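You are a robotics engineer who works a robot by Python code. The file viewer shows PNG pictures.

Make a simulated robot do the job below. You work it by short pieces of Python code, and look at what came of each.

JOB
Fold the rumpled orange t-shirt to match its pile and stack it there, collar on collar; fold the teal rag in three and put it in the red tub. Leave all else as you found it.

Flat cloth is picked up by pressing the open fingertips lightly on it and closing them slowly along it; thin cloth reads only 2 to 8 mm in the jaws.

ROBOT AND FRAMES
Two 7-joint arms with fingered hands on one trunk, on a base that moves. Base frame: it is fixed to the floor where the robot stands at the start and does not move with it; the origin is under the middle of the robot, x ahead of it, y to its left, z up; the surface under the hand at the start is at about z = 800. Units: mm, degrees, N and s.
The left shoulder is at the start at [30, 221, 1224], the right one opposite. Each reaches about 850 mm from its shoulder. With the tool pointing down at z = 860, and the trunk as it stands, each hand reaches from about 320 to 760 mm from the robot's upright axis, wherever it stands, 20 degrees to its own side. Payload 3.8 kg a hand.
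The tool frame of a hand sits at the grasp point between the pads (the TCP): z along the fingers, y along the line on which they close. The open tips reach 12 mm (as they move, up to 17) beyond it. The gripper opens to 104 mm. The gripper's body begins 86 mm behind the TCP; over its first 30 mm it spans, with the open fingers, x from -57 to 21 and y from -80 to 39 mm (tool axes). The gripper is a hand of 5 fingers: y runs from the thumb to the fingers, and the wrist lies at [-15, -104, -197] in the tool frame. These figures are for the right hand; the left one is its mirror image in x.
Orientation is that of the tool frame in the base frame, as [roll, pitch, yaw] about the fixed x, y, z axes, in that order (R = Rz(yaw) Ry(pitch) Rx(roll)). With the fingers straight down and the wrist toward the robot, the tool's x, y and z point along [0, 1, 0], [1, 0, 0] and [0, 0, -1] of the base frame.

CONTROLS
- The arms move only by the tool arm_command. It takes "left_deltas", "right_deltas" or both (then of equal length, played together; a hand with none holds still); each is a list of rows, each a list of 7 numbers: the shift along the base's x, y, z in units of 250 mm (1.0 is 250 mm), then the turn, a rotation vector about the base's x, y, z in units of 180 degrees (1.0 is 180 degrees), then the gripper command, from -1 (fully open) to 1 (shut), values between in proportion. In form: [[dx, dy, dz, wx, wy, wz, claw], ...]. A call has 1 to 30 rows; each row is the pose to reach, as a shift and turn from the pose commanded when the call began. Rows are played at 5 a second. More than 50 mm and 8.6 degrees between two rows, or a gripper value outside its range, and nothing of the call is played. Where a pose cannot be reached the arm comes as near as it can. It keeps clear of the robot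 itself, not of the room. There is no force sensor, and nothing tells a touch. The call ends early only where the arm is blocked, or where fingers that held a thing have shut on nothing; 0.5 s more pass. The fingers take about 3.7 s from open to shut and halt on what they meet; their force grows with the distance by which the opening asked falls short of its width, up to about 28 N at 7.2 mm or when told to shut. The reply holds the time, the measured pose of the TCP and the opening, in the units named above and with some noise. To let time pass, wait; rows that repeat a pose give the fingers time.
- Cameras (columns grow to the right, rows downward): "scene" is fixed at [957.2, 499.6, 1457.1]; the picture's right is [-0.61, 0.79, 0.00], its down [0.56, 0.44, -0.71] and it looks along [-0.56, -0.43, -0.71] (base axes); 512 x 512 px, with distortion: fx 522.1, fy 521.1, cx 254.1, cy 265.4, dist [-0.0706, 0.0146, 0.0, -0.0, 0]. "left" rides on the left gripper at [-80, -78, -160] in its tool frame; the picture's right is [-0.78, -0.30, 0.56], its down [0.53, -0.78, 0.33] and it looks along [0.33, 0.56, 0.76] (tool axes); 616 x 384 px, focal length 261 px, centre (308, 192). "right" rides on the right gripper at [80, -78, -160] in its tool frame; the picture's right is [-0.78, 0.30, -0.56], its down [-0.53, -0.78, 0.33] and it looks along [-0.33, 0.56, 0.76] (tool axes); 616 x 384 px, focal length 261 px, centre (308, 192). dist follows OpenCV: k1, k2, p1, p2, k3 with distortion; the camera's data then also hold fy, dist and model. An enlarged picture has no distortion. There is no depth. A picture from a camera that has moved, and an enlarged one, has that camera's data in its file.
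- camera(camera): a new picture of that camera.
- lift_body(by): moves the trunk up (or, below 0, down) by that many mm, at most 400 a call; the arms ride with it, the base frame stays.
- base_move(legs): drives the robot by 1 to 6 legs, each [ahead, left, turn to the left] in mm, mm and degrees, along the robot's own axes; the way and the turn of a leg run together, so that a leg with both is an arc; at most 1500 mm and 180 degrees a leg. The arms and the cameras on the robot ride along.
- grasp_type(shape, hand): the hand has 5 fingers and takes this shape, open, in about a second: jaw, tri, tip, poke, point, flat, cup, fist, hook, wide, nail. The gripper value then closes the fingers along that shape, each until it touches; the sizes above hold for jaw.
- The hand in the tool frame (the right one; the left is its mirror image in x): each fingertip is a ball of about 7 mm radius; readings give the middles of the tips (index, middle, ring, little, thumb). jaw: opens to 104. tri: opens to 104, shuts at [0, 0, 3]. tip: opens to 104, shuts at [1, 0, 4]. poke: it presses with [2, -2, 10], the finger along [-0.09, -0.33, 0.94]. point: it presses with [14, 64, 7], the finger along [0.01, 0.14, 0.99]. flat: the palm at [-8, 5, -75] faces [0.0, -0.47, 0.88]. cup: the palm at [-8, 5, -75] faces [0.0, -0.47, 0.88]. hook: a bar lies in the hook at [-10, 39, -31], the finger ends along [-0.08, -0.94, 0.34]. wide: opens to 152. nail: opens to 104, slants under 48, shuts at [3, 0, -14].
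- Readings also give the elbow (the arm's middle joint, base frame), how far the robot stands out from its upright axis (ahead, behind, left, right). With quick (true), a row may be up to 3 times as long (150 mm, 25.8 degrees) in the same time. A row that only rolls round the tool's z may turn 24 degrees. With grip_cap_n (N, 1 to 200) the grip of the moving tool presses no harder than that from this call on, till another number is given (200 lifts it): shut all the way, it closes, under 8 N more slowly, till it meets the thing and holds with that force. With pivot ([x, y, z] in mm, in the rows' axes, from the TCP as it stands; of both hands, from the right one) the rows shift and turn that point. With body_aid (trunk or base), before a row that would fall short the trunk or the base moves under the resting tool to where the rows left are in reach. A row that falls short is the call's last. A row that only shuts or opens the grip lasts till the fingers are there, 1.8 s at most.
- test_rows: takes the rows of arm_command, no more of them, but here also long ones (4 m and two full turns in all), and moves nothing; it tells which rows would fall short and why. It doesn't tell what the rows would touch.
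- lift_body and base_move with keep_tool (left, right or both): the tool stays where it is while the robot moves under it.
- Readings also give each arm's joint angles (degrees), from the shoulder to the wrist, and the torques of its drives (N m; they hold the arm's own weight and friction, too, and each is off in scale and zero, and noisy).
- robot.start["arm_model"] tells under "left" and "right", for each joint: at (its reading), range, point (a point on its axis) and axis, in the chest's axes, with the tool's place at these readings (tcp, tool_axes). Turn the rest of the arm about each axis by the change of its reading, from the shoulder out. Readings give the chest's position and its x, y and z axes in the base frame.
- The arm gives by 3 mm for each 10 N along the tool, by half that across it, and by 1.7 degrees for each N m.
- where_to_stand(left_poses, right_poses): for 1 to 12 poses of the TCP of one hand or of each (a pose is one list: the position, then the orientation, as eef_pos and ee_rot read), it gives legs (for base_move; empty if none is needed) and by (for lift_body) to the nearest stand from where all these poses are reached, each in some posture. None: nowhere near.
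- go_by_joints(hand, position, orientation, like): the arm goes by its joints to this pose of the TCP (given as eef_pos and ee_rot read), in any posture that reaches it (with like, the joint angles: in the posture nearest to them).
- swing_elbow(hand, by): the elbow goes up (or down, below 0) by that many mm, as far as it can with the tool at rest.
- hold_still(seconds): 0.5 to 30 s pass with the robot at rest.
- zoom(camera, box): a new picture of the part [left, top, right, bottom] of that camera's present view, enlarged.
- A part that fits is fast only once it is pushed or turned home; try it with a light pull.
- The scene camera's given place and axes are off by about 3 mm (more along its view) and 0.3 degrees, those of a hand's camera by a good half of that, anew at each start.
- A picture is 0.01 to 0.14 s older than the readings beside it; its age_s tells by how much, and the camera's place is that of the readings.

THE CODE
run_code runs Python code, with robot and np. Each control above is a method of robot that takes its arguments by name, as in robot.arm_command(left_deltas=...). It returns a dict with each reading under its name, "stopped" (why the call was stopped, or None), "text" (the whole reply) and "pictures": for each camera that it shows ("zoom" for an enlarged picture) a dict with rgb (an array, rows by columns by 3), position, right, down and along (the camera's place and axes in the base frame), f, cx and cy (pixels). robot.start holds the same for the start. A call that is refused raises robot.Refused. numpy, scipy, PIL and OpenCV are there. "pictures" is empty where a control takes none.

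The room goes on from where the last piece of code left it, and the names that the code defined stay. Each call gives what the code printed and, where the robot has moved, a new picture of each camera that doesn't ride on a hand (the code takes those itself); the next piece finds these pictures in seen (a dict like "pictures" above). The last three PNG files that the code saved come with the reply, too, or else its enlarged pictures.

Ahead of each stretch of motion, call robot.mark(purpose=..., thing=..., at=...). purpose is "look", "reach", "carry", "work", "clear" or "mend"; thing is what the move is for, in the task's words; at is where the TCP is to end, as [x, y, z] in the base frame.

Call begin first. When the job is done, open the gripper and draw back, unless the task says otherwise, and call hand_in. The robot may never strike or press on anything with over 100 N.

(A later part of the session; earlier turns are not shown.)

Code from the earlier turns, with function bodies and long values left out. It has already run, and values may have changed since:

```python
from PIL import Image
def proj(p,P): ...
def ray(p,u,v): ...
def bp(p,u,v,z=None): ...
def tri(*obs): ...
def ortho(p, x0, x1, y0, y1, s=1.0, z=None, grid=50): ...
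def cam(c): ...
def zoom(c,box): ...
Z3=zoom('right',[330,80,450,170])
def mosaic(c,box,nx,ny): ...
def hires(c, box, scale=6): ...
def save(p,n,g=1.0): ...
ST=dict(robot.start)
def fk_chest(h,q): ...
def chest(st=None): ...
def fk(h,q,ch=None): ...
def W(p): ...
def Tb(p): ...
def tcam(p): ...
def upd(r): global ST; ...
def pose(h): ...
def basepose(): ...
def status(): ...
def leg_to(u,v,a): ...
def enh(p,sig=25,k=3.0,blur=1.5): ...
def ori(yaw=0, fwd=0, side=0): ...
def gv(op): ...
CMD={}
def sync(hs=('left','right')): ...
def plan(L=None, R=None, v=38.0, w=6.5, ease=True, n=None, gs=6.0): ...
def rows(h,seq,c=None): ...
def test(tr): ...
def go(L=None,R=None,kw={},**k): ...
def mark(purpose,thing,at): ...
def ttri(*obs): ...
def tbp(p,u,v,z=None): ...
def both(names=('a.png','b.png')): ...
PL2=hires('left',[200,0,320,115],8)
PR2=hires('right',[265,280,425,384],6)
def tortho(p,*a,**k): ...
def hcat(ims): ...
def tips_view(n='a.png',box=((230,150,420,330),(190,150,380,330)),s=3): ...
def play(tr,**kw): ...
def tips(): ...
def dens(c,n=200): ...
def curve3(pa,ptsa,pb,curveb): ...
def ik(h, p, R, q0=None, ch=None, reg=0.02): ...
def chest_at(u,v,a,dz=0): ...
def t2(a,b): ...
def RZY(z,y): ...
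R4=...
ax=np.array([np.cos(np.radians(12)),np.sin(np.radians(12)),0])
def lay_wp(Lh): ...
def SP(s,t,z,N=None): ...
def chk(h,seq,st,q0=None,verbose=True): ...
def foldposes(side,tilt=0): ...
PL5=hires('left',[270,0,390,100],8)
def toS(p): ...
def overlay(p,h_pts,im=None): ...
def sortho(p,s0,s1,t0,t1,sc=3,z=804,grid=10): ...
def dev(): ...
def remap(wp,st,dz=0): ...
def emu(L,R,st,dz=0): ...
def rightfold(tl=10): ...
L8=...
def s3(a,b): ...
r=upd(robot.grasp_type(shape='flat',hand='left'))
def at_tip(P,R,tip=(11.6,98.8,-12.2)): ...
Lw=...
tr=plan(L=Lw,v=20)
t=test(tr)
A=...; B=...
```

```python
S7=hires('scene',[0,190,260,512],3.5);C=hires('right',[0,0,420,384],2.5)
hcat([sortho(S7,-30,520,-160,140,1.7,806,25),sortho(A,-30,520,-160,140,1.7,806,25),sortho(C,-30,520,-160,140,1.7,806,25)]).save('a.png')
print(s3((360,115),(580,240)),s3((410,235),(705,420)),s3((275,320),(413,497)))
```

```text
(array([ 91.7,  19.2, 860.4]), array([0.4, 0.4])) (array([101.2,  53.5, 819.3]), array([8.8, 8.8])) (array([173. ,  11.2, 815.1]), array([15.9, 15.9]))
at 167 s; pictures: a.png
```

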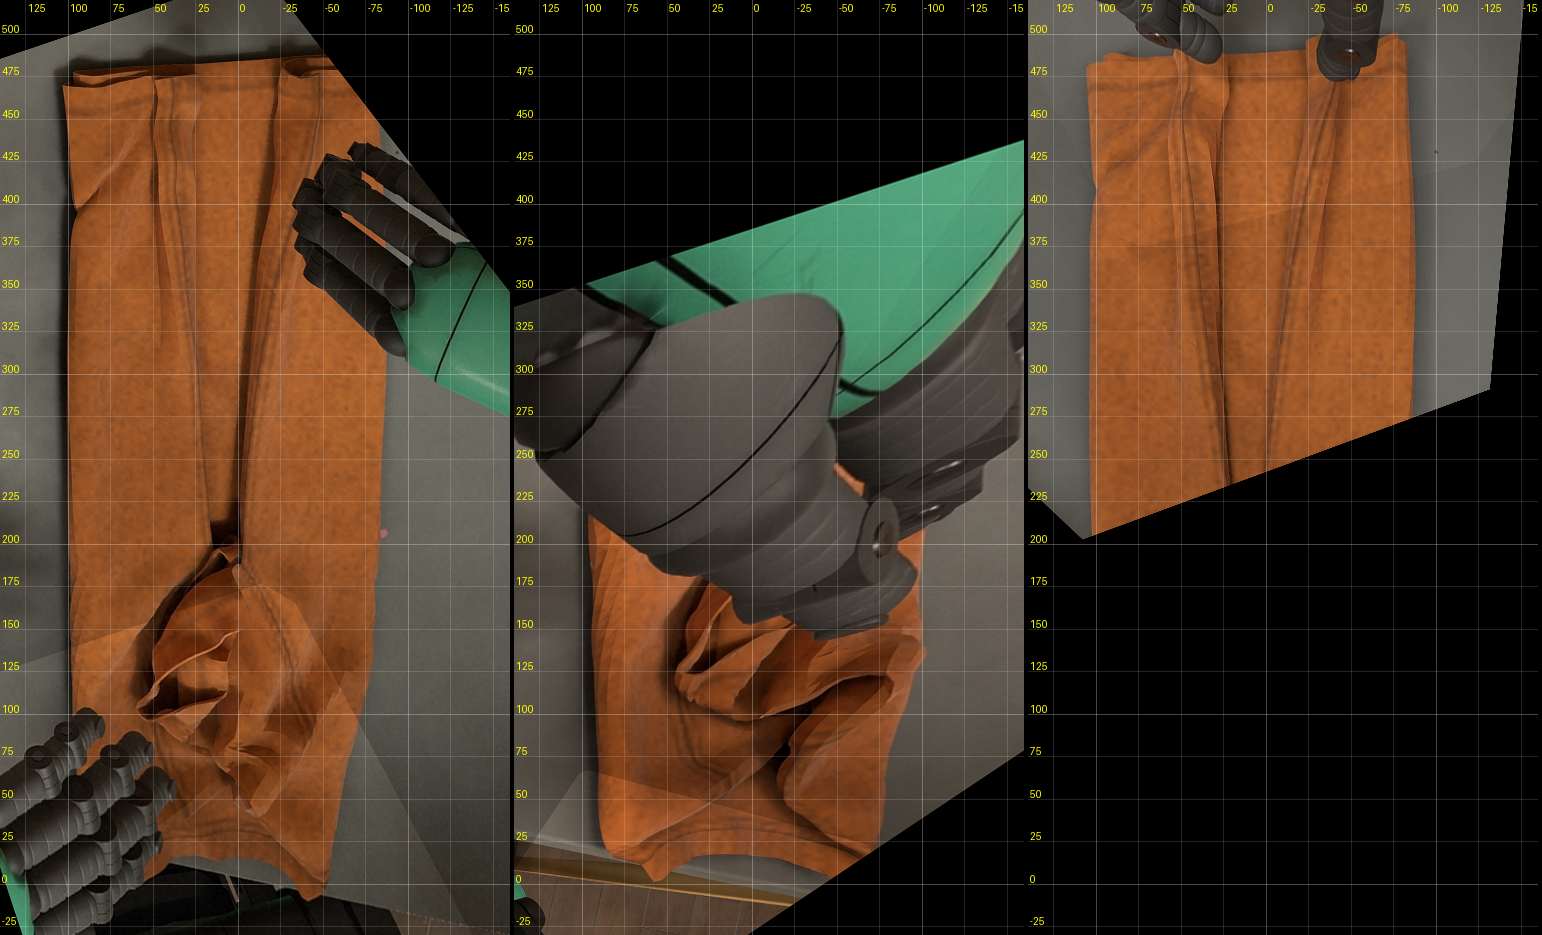

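```python
mark('mend','orange t-shirt',SP(95,20,860))
go(L=[(SP(135,50,935),ori(-55,8),104)],v=30)
r=upd(robot.grasp_type(shape='jaw',hand='left'));print(r['stopped']);status()
A=hires('left',[290,130,540,340],4.5);save(A,'a.png',.8)
B=hires('scene',[110,205,240,335],7);save(B,'b.png',.75)
```

```text
None
left [122.4  29.3 934.7] [1.719e+02 1.000e-01 3.510e+01] open 100.0 q [76.2, 47.2, -74.0, 118.5, 90.4, -53.4, -18.4] elbow [-209.  334. 1084.]
right [421.5  16.5 905.7] [-174.8    8.   175.2] open 36.7 q [68.0, 25.4, -41.9, 65.2, 62.2, -75.2, -36.7] elbow [ 180. -303. 1041.]
base [-239.2 -153.5   28.2] chest [-229. -149. 1161.] [0.8071, 0.5756, -0.1316] t 169.6 stopped None
at 170 s; pictures: scene, a.png, b.png
```

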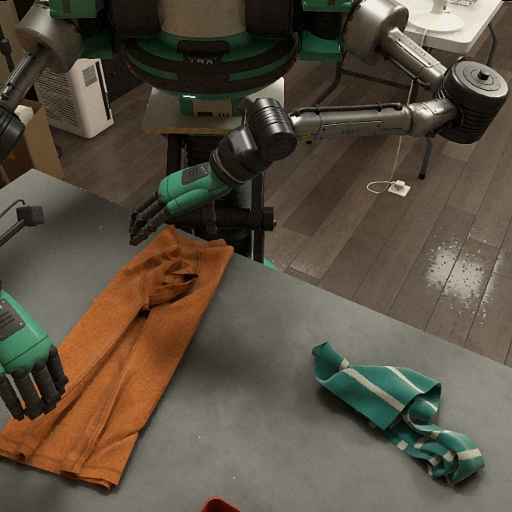

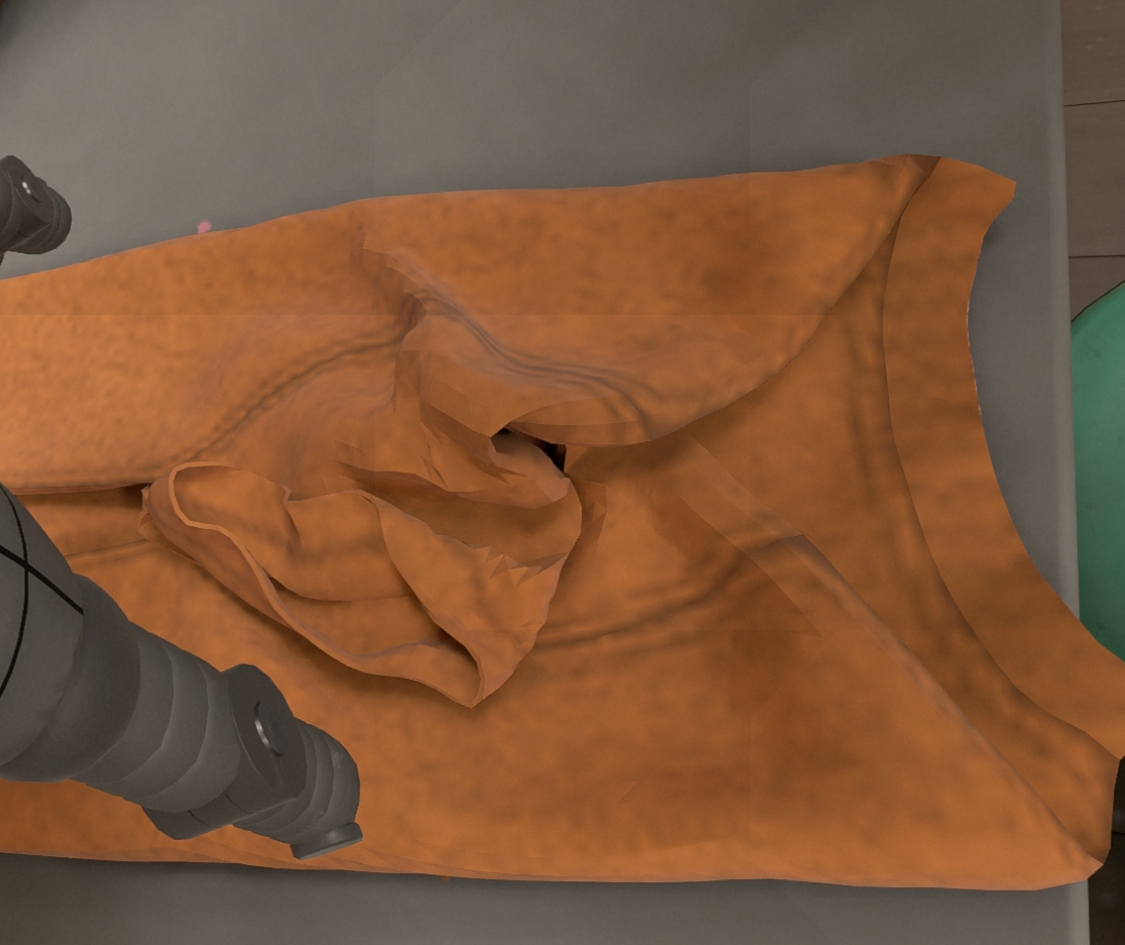

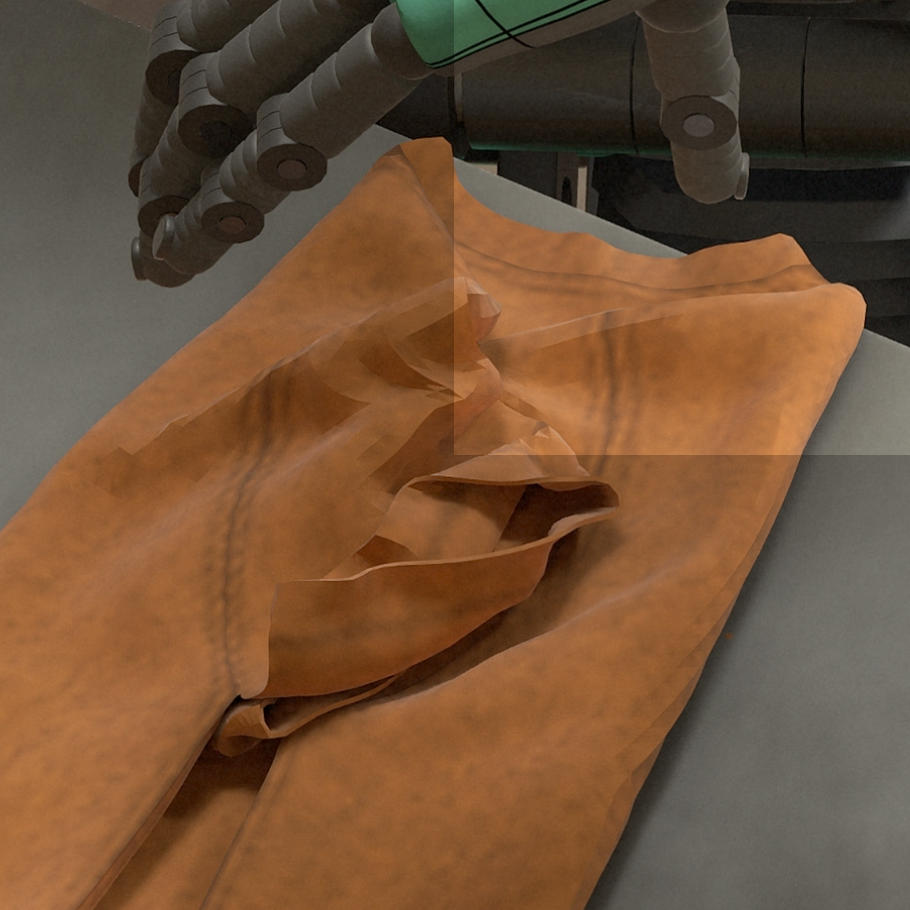

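```python
print('tip',s3((473,708),(620,510)))
print('upper edge',s3((378,497),(410,482)),s3((430,610),(540,478)))
print('lower edge',s3((370,673),(555,540)),s3((175,470),(275,583)))
print('top edge',s3((570,555),(550,430)),s3((570,478),(500,380)))
print('pleat',s3((590,445),(497,315)),s3((530,410),(465,280)))
print('F',s3((915,157),(403,145)),'neck tip r',s3((1015,182),(447,140)),'F left',s3((1103,862),(855,290)))
```

```text
tip (array([115.6,  63.8, 819.4]), array([2.1, 2.1]))
upper edge (array([132.1,  17.8, 830.2]), array([1.7, 1.7])) (array([120.4,  45.5, 829.5]), array([2.5, 2.5]))
lower edge (array([135.9,  57. , 827. ]), array([1.5, 1.5])) (array([181.4,   9.2, 842.6]), array([1.5, 1.5]))
top edge (array([ 93. ,  33.2, 816.5]), array([4.1, 4.1])) (array([ 89. ,  19.1, 826. ]), array([3.9, 3.9]))
pleat (array([ 81. ,  16.8, 839.8]), array([3.2, 3.2])) (array([ 87.7,  13.9, 856.4]), array([2.6, 2.6]))
F (array([ 15.4, -41.5, 826.3]), array([3.6, 3.6])) neck tip r (array([ 4.000e-01, -3.670e+01,  8.168e+02]), array([3.3, 3.3])) F left (array([ 15.4,  86.4, 809.6]), array([2.2, 2.2]))
at 170 s; pictures: none, as the robot has not moved
```

```python
sync(['left']);CMD['left'][2]=100
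tr=plan(L=[(SP(98,20,905),ori(-18,4),60),(SP(87,9,870),ori(4,0),38),(SP(86,8,841),ori(4,0),38)],v=22,gs=6)
t=test(tr);print(len(tr['left']),t)
if t.startswith('every'):
    mark('mend','orange t-shirt',SP(86,8,841))
    play(tr);dev()
    A=zoom('left',[230,140,450,340]);B=zoom('scene',[110,205,240,335]);hcat([A['rgb'],B['rgb']]).save('a.png')
```

```text
14 every row is in reach
left S [ 86.    7.9 841.6] dev [-0.  -0.1  0.6] open 38.1 tipsS [[111.0, -2.0, 837.0], [114.0, 14.0, 838.0], [116.0, 30.0, 841.0], [60.0, 12.0, 838.0]]
right S [424.7 -24.6 905.7] dev [-0.3  0.3  0.7] open 36.7 tipsS [[427.0, 1.0, 899.0], [443.0, -4.0, 901.0], [460.0, -8.0, 907.0], [417.0, -49.0, 905.0]]
at 173 s; pictures: scene, a.png
```

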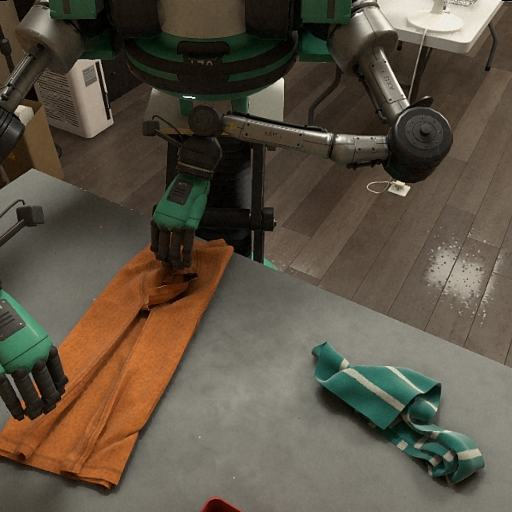

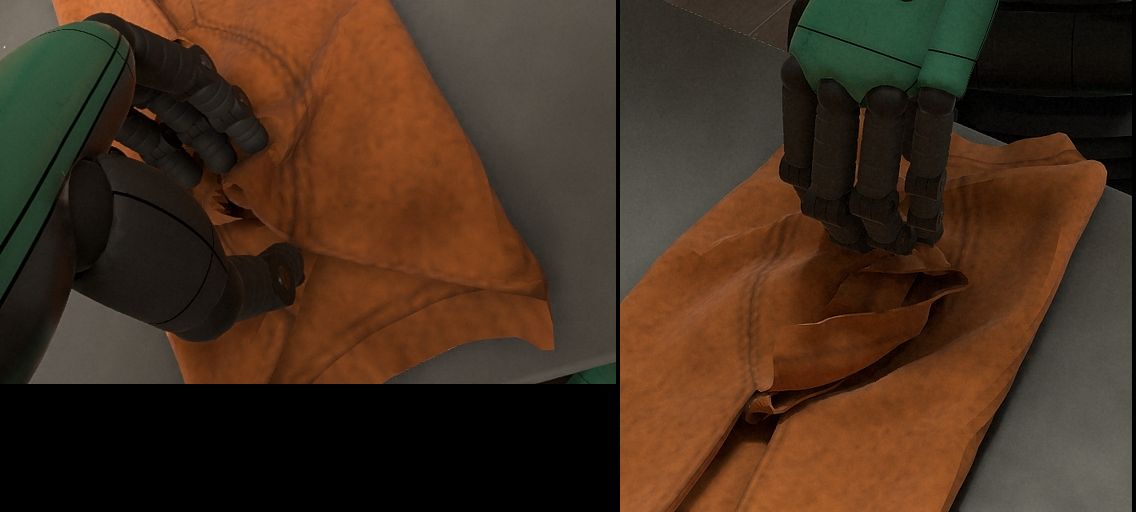

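```python
go(L=[(SP(86,-1,837),ori(4,0),28),(SP(86,-1,836),None,0)],ease=False,gs=5);dev();tips()
A0=zoom('left',[230,140,450,340])
tr=plan(L=[(SP(80,-15,850),ori(8,0),0),(SP(72,-55,858),ori(12,0),0)],v=12);t=test(tr);print(t)
if t.startswith('every'):
    play(tr);dev()
    A=cam('left');Image.fromarray(A['rgb']).resize((1232,768),Image.LANCZOS).save('a.png');B=hires('scene',[90,195,240,335],6);save(B,'b.png',.75);save(A0,'c.png')
```

```text
left S [ 8.590e+01 -4.000e-01  8.373e+02] dev [-0.2  0.6  1.3] open 8.7 tipsS [[100.0, -6.0, 833.0], [98.0, 7.0, 834.0], [97.0, 25.0, 837.0], [85.0, -3.0, 838.0]]
right S [424.7 -24.5 905.7] dev [-0.4  0.5  0.7] open 36.7 tipsS [[427.0, 1.0, 899.0], [443.0, -3.0, 901.0], [460.0, -8.0, 907.0], [417.0, -49.0, 905.0]]
left [[-3.8, 14.6, 3.9], [9.5, 10.6, 3.4], [27.0, 7.0, 0.6], [42.4, 8.9, -12.0], [-2.6, -0.2, -0.6]]
right [[5.8, 25.7, 3.6], [-10.9, 26.0, 3.9], [-28.8, 26.4, 0.3], [-42.7, 27.9, -11.9], [0.0, -25.6, 2.8]]
every row is in reach
left S [ 71.6 -54.5 858.1] dev [-0.5  0.4  0.1] open 6.4 tipsS [[86.0, -58.0, 854.0], [82.0, -43.0, 855.0], [78.0, -27.0, 858.0], [71.0, -57.0, 859.0]]
right S [424.8 -24.5 905.6] dev [-0.3  0.4  0.6] open 36.7 tipsS [[427.0, 1.0, 899.0], [443.0, -3.0, 901.0], [460.0, -8.0, 907.0], [417.0, -49.0, 905.0]]
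at 178 s; pictures: scene, a.png, b.png, c.png
```

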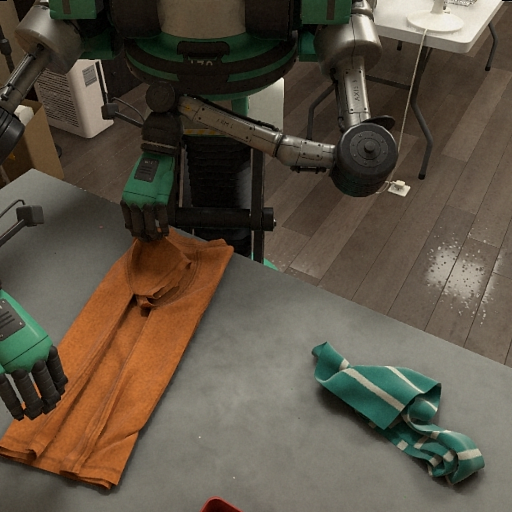

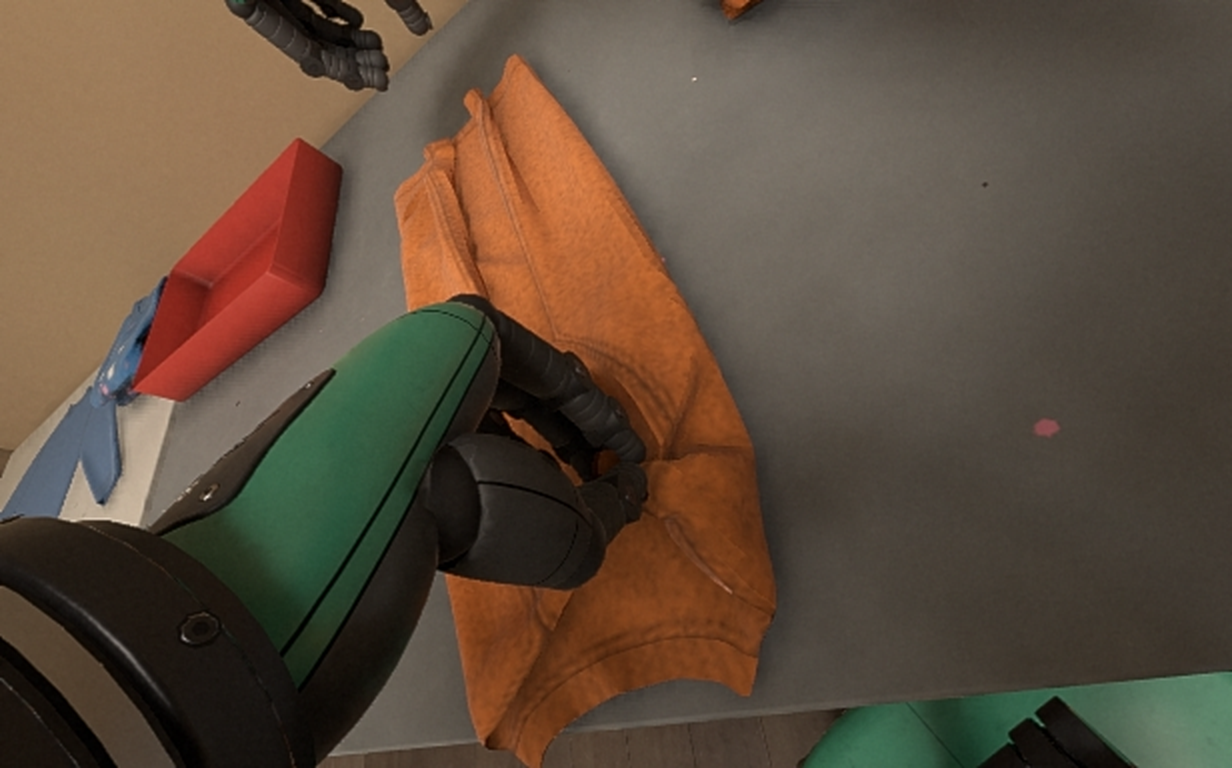

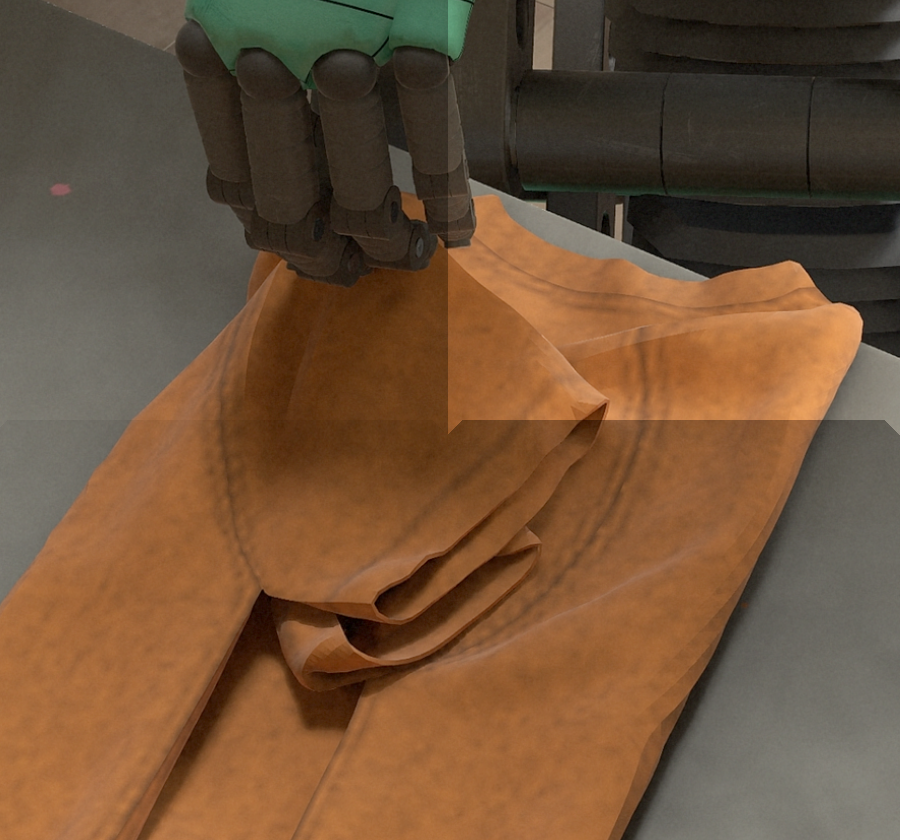

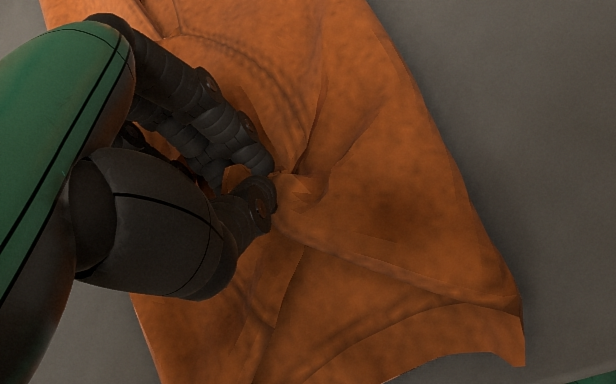

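```python
A=hires('left',[180,10,420,384],3);S7=hires('scene',[0,190,260,512],3.5)
hcat([sortho(S7,-30,520,-160,140,1.7,806,25),sortho(A,-30,520,-160,140,1.7,806,25)]).save('a.png')
```

```text
at 178 s; pictures: a.png
```

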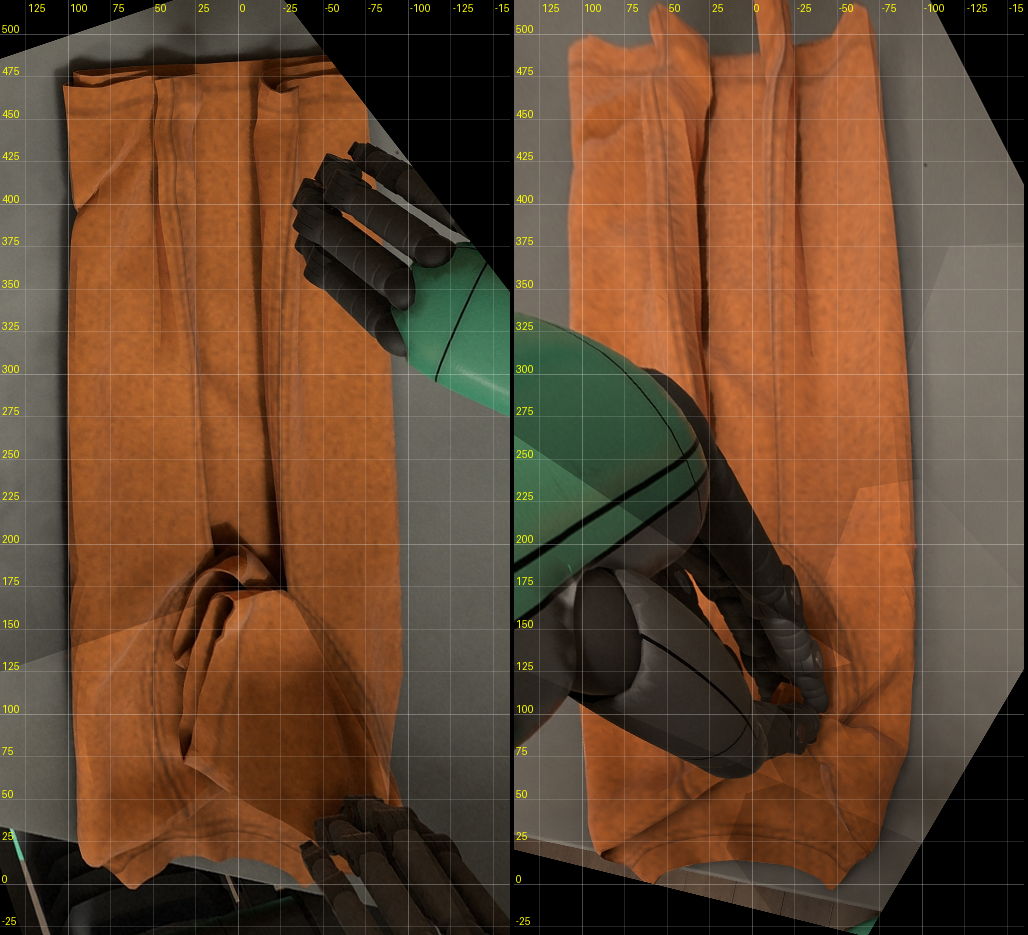

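```python
tr=plan(L=[(SP(63,-38,829),ori(12,0),0),(SP(63,-38,829),None,36),(SP(66,-30,870),ori(8,0),40),(SP(120,30,930),ori(-10,0),46)],v=16,gs=6);t=test(tr);print(t)
if t.startswith('every'):
    play(tr);dev()
    A=hires('left',[180,10,520,384],3);S7=hires('scene',[0,190,260,512],3.5)
    hcat([sortho(S7,-30,520,-160,140,1.7,806,25),sortho(A,-30,520,-160,140,1.7,806,25)]).save('a.png');save(A,'b.png');save(S7,'c.png',.85)
```

```text
every row is in reach
left S [120.4  30.9 931. ] dev [0.2 1.  1. ] open 44.0 tipsS [[145.0, 13.0, 926.0], [153.0, 30.0, 926.0], [158.0, 46.0, 931.0], [92.0, 43.0, 928.0]]
right S [424.7 -24.4 905.6] dev [-0.4  0.5  0.6] open 36.7 tipsS [[427.0, 1.0, 899.0], [443.0, -3.0, 901.0], [460.0, -8.0, 907.0], [417.0, -49.0, 905.0]]
at 183 s; pictures: scene, a.png, b.png, c.png
```

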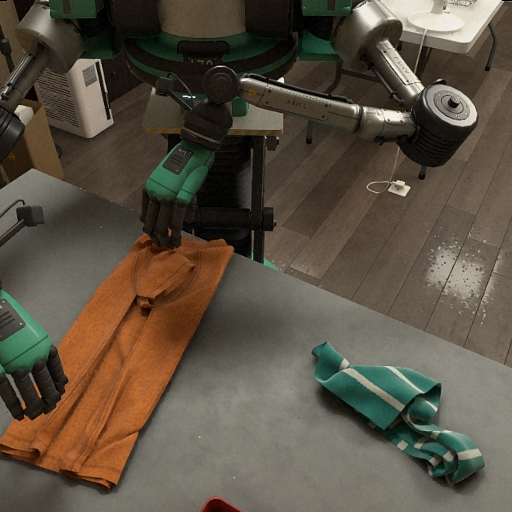

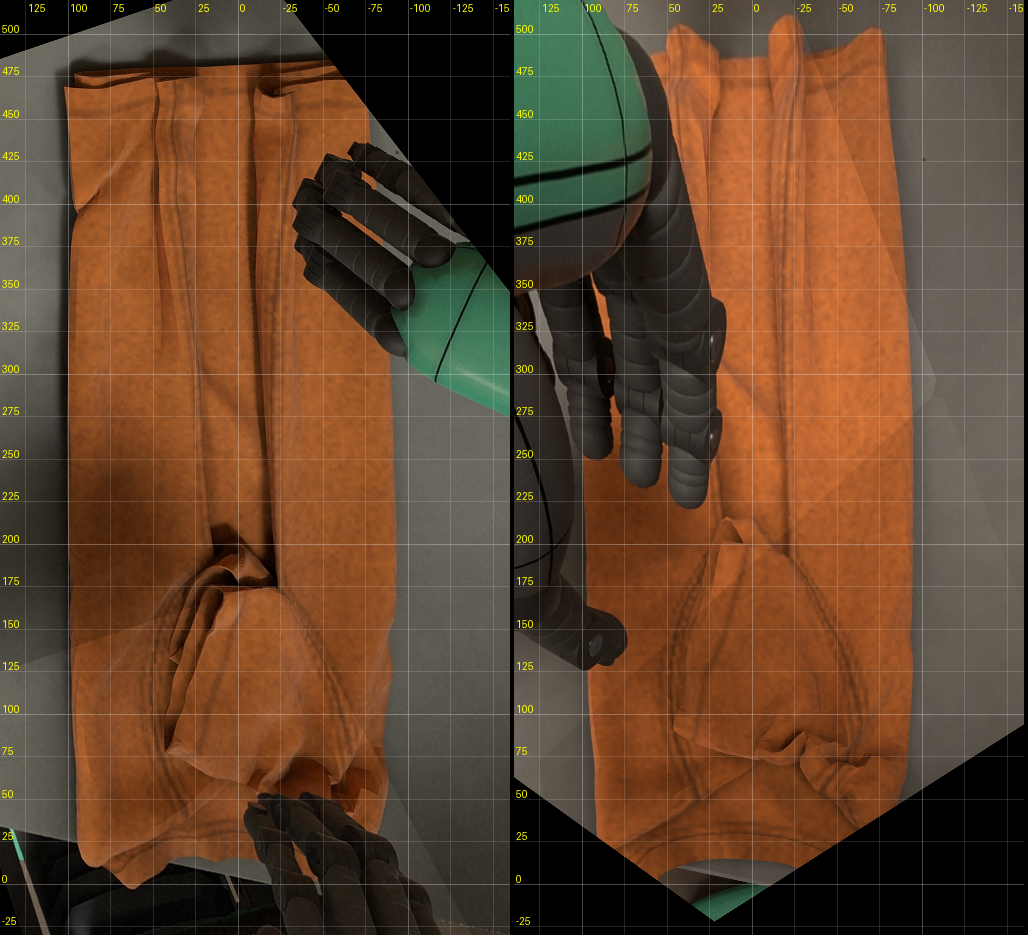

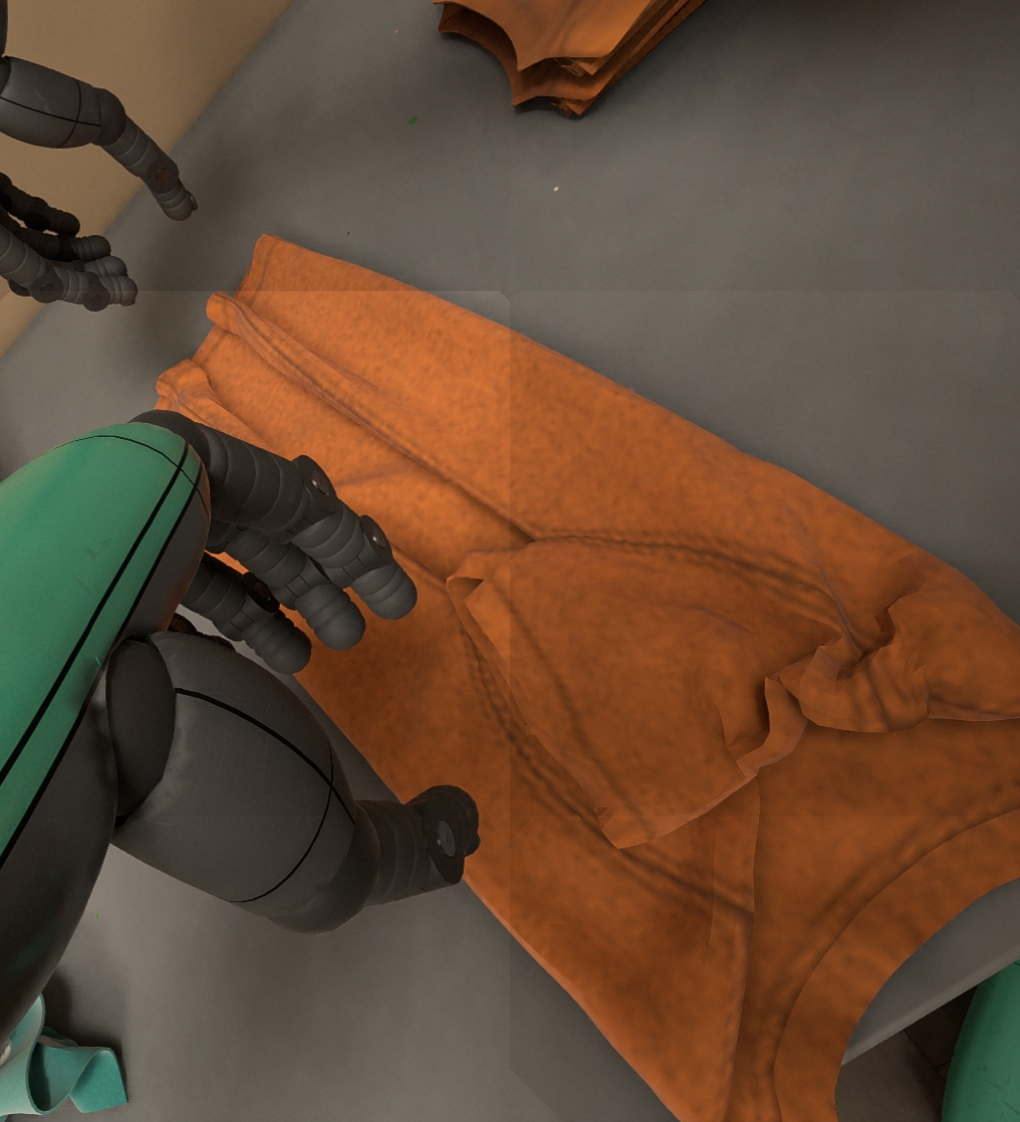

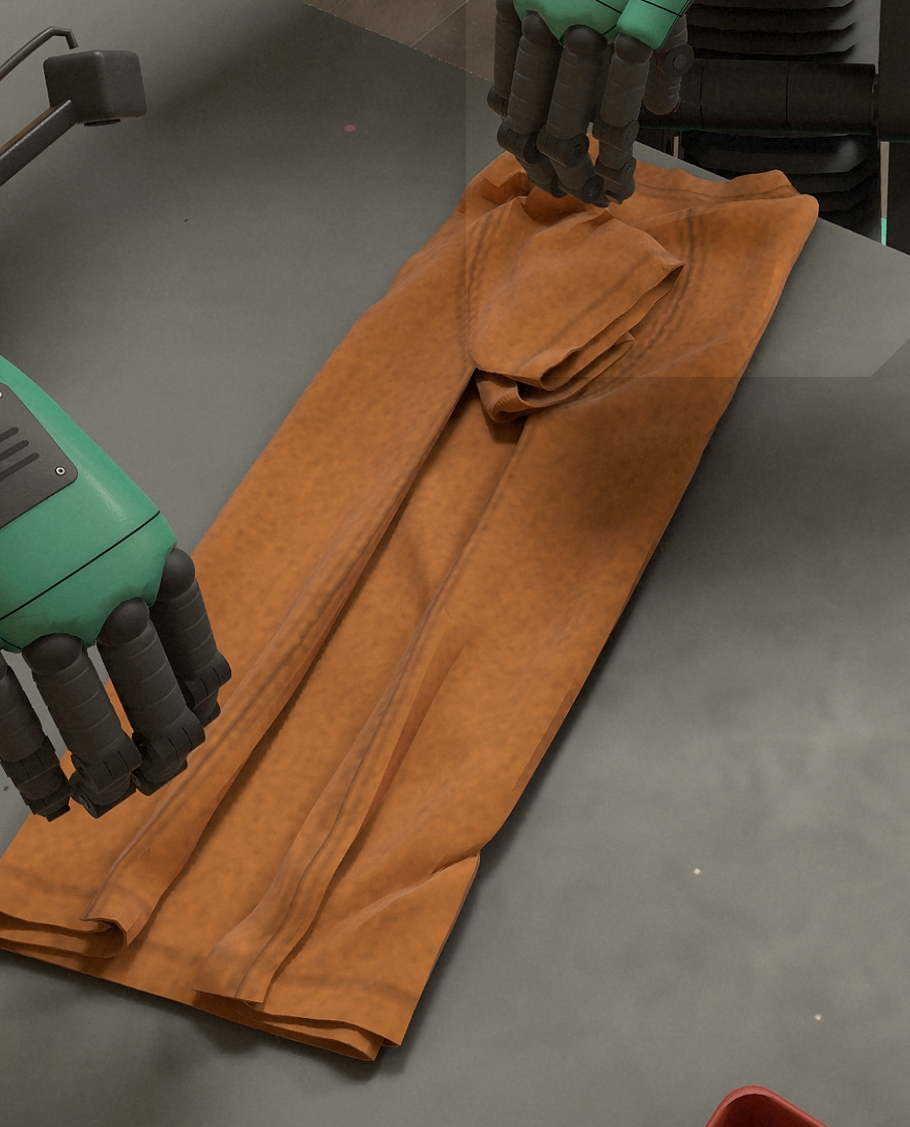

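```python
P8=dict(L8)
ims=[tortho(p,310,600,-500,-150,2,z=832,grid=25) for p in [L8,PL2,Z3]]
hcat(ims).save('a.png')
ims=[tortho(p,310,600,-500,-150,2,z=832,grid=25) for p in [R4,PR2,PL5]]
hcat(ims).save('b.png')
```

```text
at 183 s; pictures: none, as the robot has not moved
```

View /workdir/runs/start0/a.png

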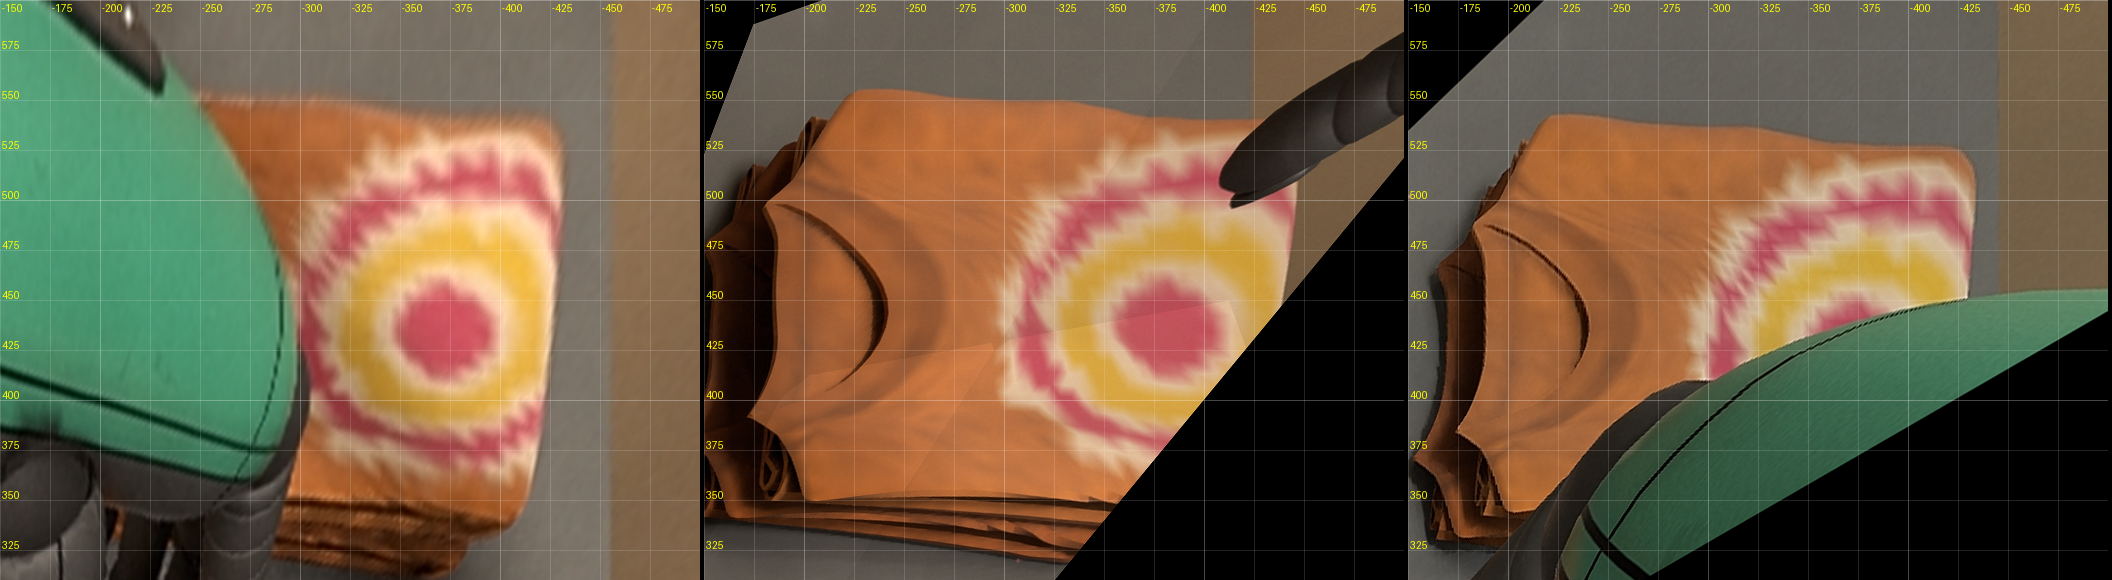

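View /workdir/runs/start0/b.png

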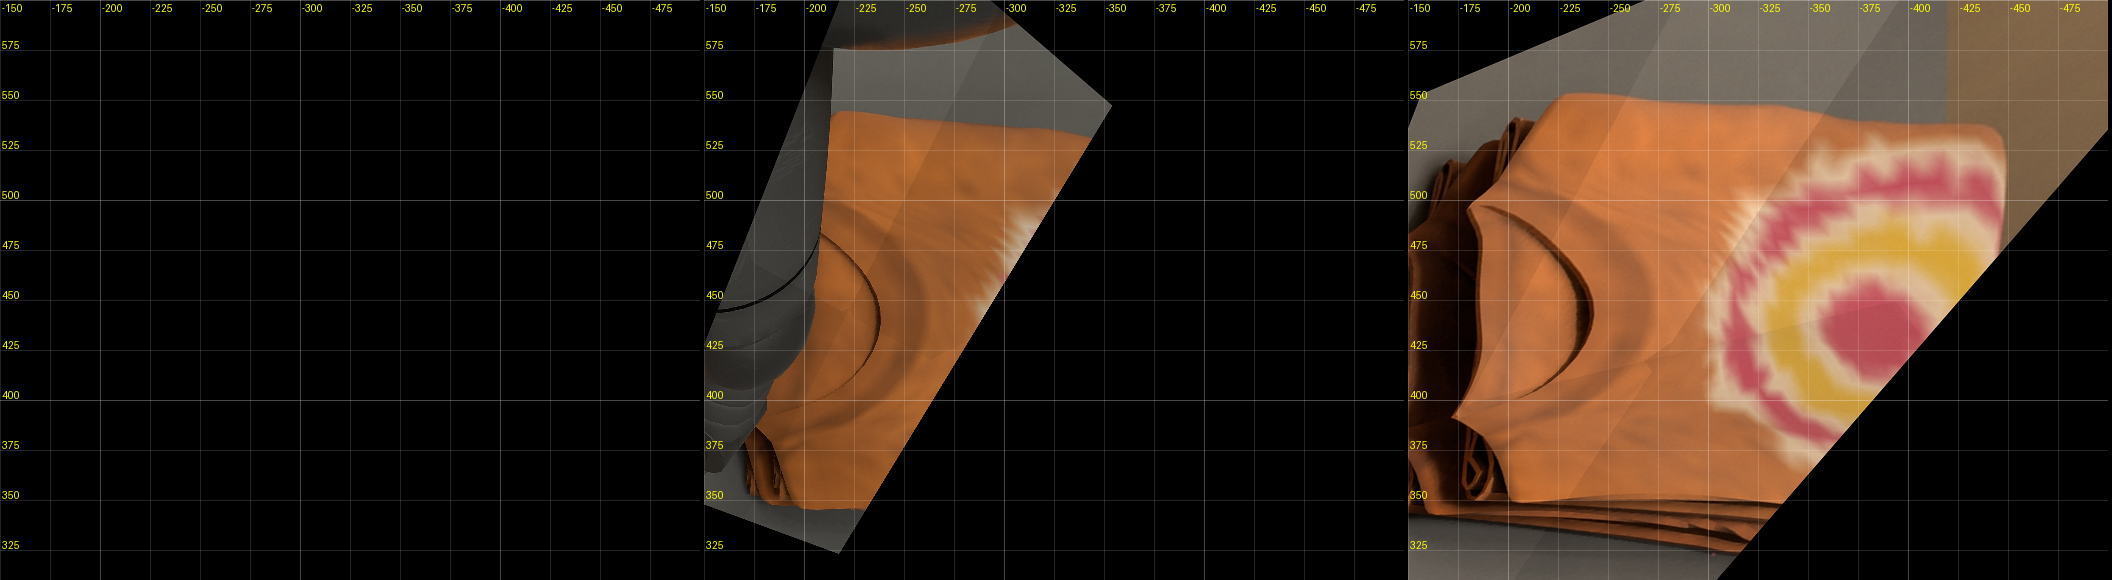

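```python
st=(-252,-93,12)
def hp(s,h,f,tl=76,tr_=-53,ds=5,psi=28,ro=5,op=0):
    return (SP(s,tl,800+h),ori(12-psi,f,-ro),op),(SP(s+ds,tr_,800+h),ori(12+psi,f,ro),op)
seq=[hp(455,85,-2,op=42),hp(467,12,-2,op=42),hp(445,55,4),hp(400,125,12),hp(300,182,22)]
print(emu([a for a,b in seq],[b for a,b in seq],st))
st2=(-252-115*ax[0],-93-115*ax[1],12)
seq=[hp(185,182,22),hp(125,155,26),hp(70,90,30),hp(38,35,32),hp(5,45,28,op=30),hp(10,110,15,op=40)]
print(emu([a for a,b in seq],[b for a,b in seq],st2))
```

```text
right hand would fall short: row 14, 15 (row 14: the arm is stretched; short by 16.0 mm and 0.0 degrees; another posture of the arm reaches the last pose; with body_aid the robot looks for a place from which the rows are in reach)
left hand would fall short: row 20, 21, 22 (row 20: joint 4 at its end (1 is at the shoulder); short by 6.0 mm and 2.0 degrees; the last pose is in reach with the trunk moved by 50.0 mm; with body_aid the robot looks for a place from which the rows are in reach)
right hand would fall short: row 21, 22 (row 21: joint 4 at its end (1 is at the shoulder); short by 30.0 mm and 5.0 degrees; the last pose is in reach with the trunk moved by 50.0 mm; with body_aid the robot looks for a place from which the rows are in reach)
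at 183 s; pictures: scene
```

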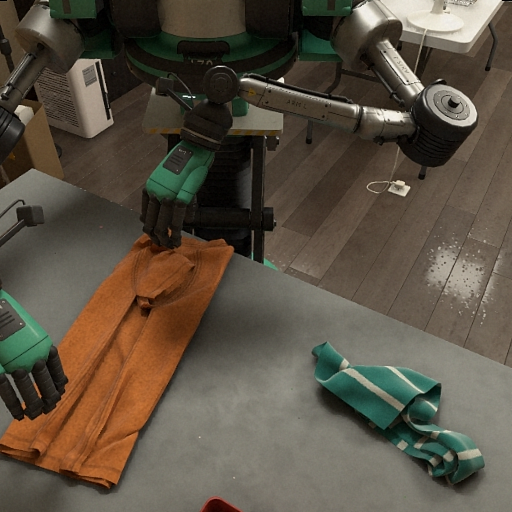

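```python
st=(-226,-88,12)
seq=[hp(455,85,-2,op=42),hp(467,12,-2,op=42),hp(445,55,4),hp(400,120,12),hp(330,172,20)]
t1=emu([a for a,b in seq],[b for a,b in seq],st);print(t1)
st2=(st[0]-170*ax[0],st[1]-170*ax[1],12)
seq2=[hp(160,172,20),hp(115,148,26),hp(70,90,30),hp(38,35,32),hp(5,45,28,op=30),hp(10,110,15,op=40)]
t2=emu([a for a,b in seq2],[b for a,b in seq2],st2);print(t2)
a,b=hp(450,95,-2,op=42)
Lm=remap([a],st);Rm=remap([b],st);print(Lm[0][0],Rm[0][0])
tr=plan(L=[([270,130,935],ori(-8,0),42)]+Lm,R=[([410,10,905],ori(70,-3),42)]+Rm,v=36);t=test(tr);print(len(tr['left']),t)
```

```text
every row is in reach
every row is in reach
[328.29530972 227.80763863 895.        ] [393.64912004 116.47534557 895.        ]
11 every row is in reach
at 183 s; pictures: scene
```

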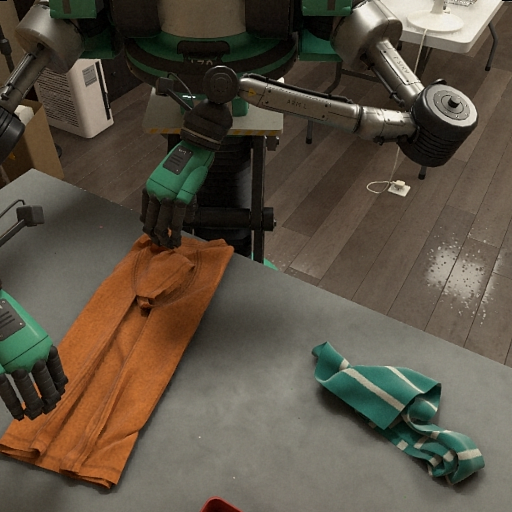

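```python
mark('reach','orange t-shirt',hp(467,12,-2)[0][0])
r=upd(robot.base_move(legs=[leg_to(*st)]));sync();CMD['left'][2]=44;CMD['right'][2]=38;print(r['stopped'],basepose())
a,b=hp(460,75,-2,op=42)
tr=plan(L=[([300,95,925],ori(-20,0,-3),42),a],R=[([450,-50,900],ori(55,-3,0),42),b],v=36);t=test(tr);print(len(tr['left']),t)
if t.startswith('every'):
    play(tr);dev()
    A=hires('left',[200,100,520,384],3);B=hires('right',[100,100,420,384],3)
    hcat([sortho(A,380,520,-100,130,3.3,806),sortho(B,380,520,-100,130,3.3,806)]).save('a.png');hcat([A['rgb'],B['rgb']]).save('b.png')
```

```text
None [-220.18949288  -89.68827808   12.09394993]
11 every row is in reach
left S [459.3  76.4 875.2] dev [-0.8  0.2  0.2] open 42.3 tipsS [[481.0, 58.0, 871.0], [489.0, 73.0, 869.0], [498.0, 87.0, 872.0], [433.0, 91.0, 873.0]]
right S [464.7 -53.9 874.7] dev [-0.1 -0.9 -0.3] open 40.9 tipsS [[485.0, -35.0, 870.0], [494.0, -50.0, 869.0], [504.0, -64.0, 871.0], [439.0, -67.0, 872.0]]
at 187 s; pictures: scene, a.png, b.png
```

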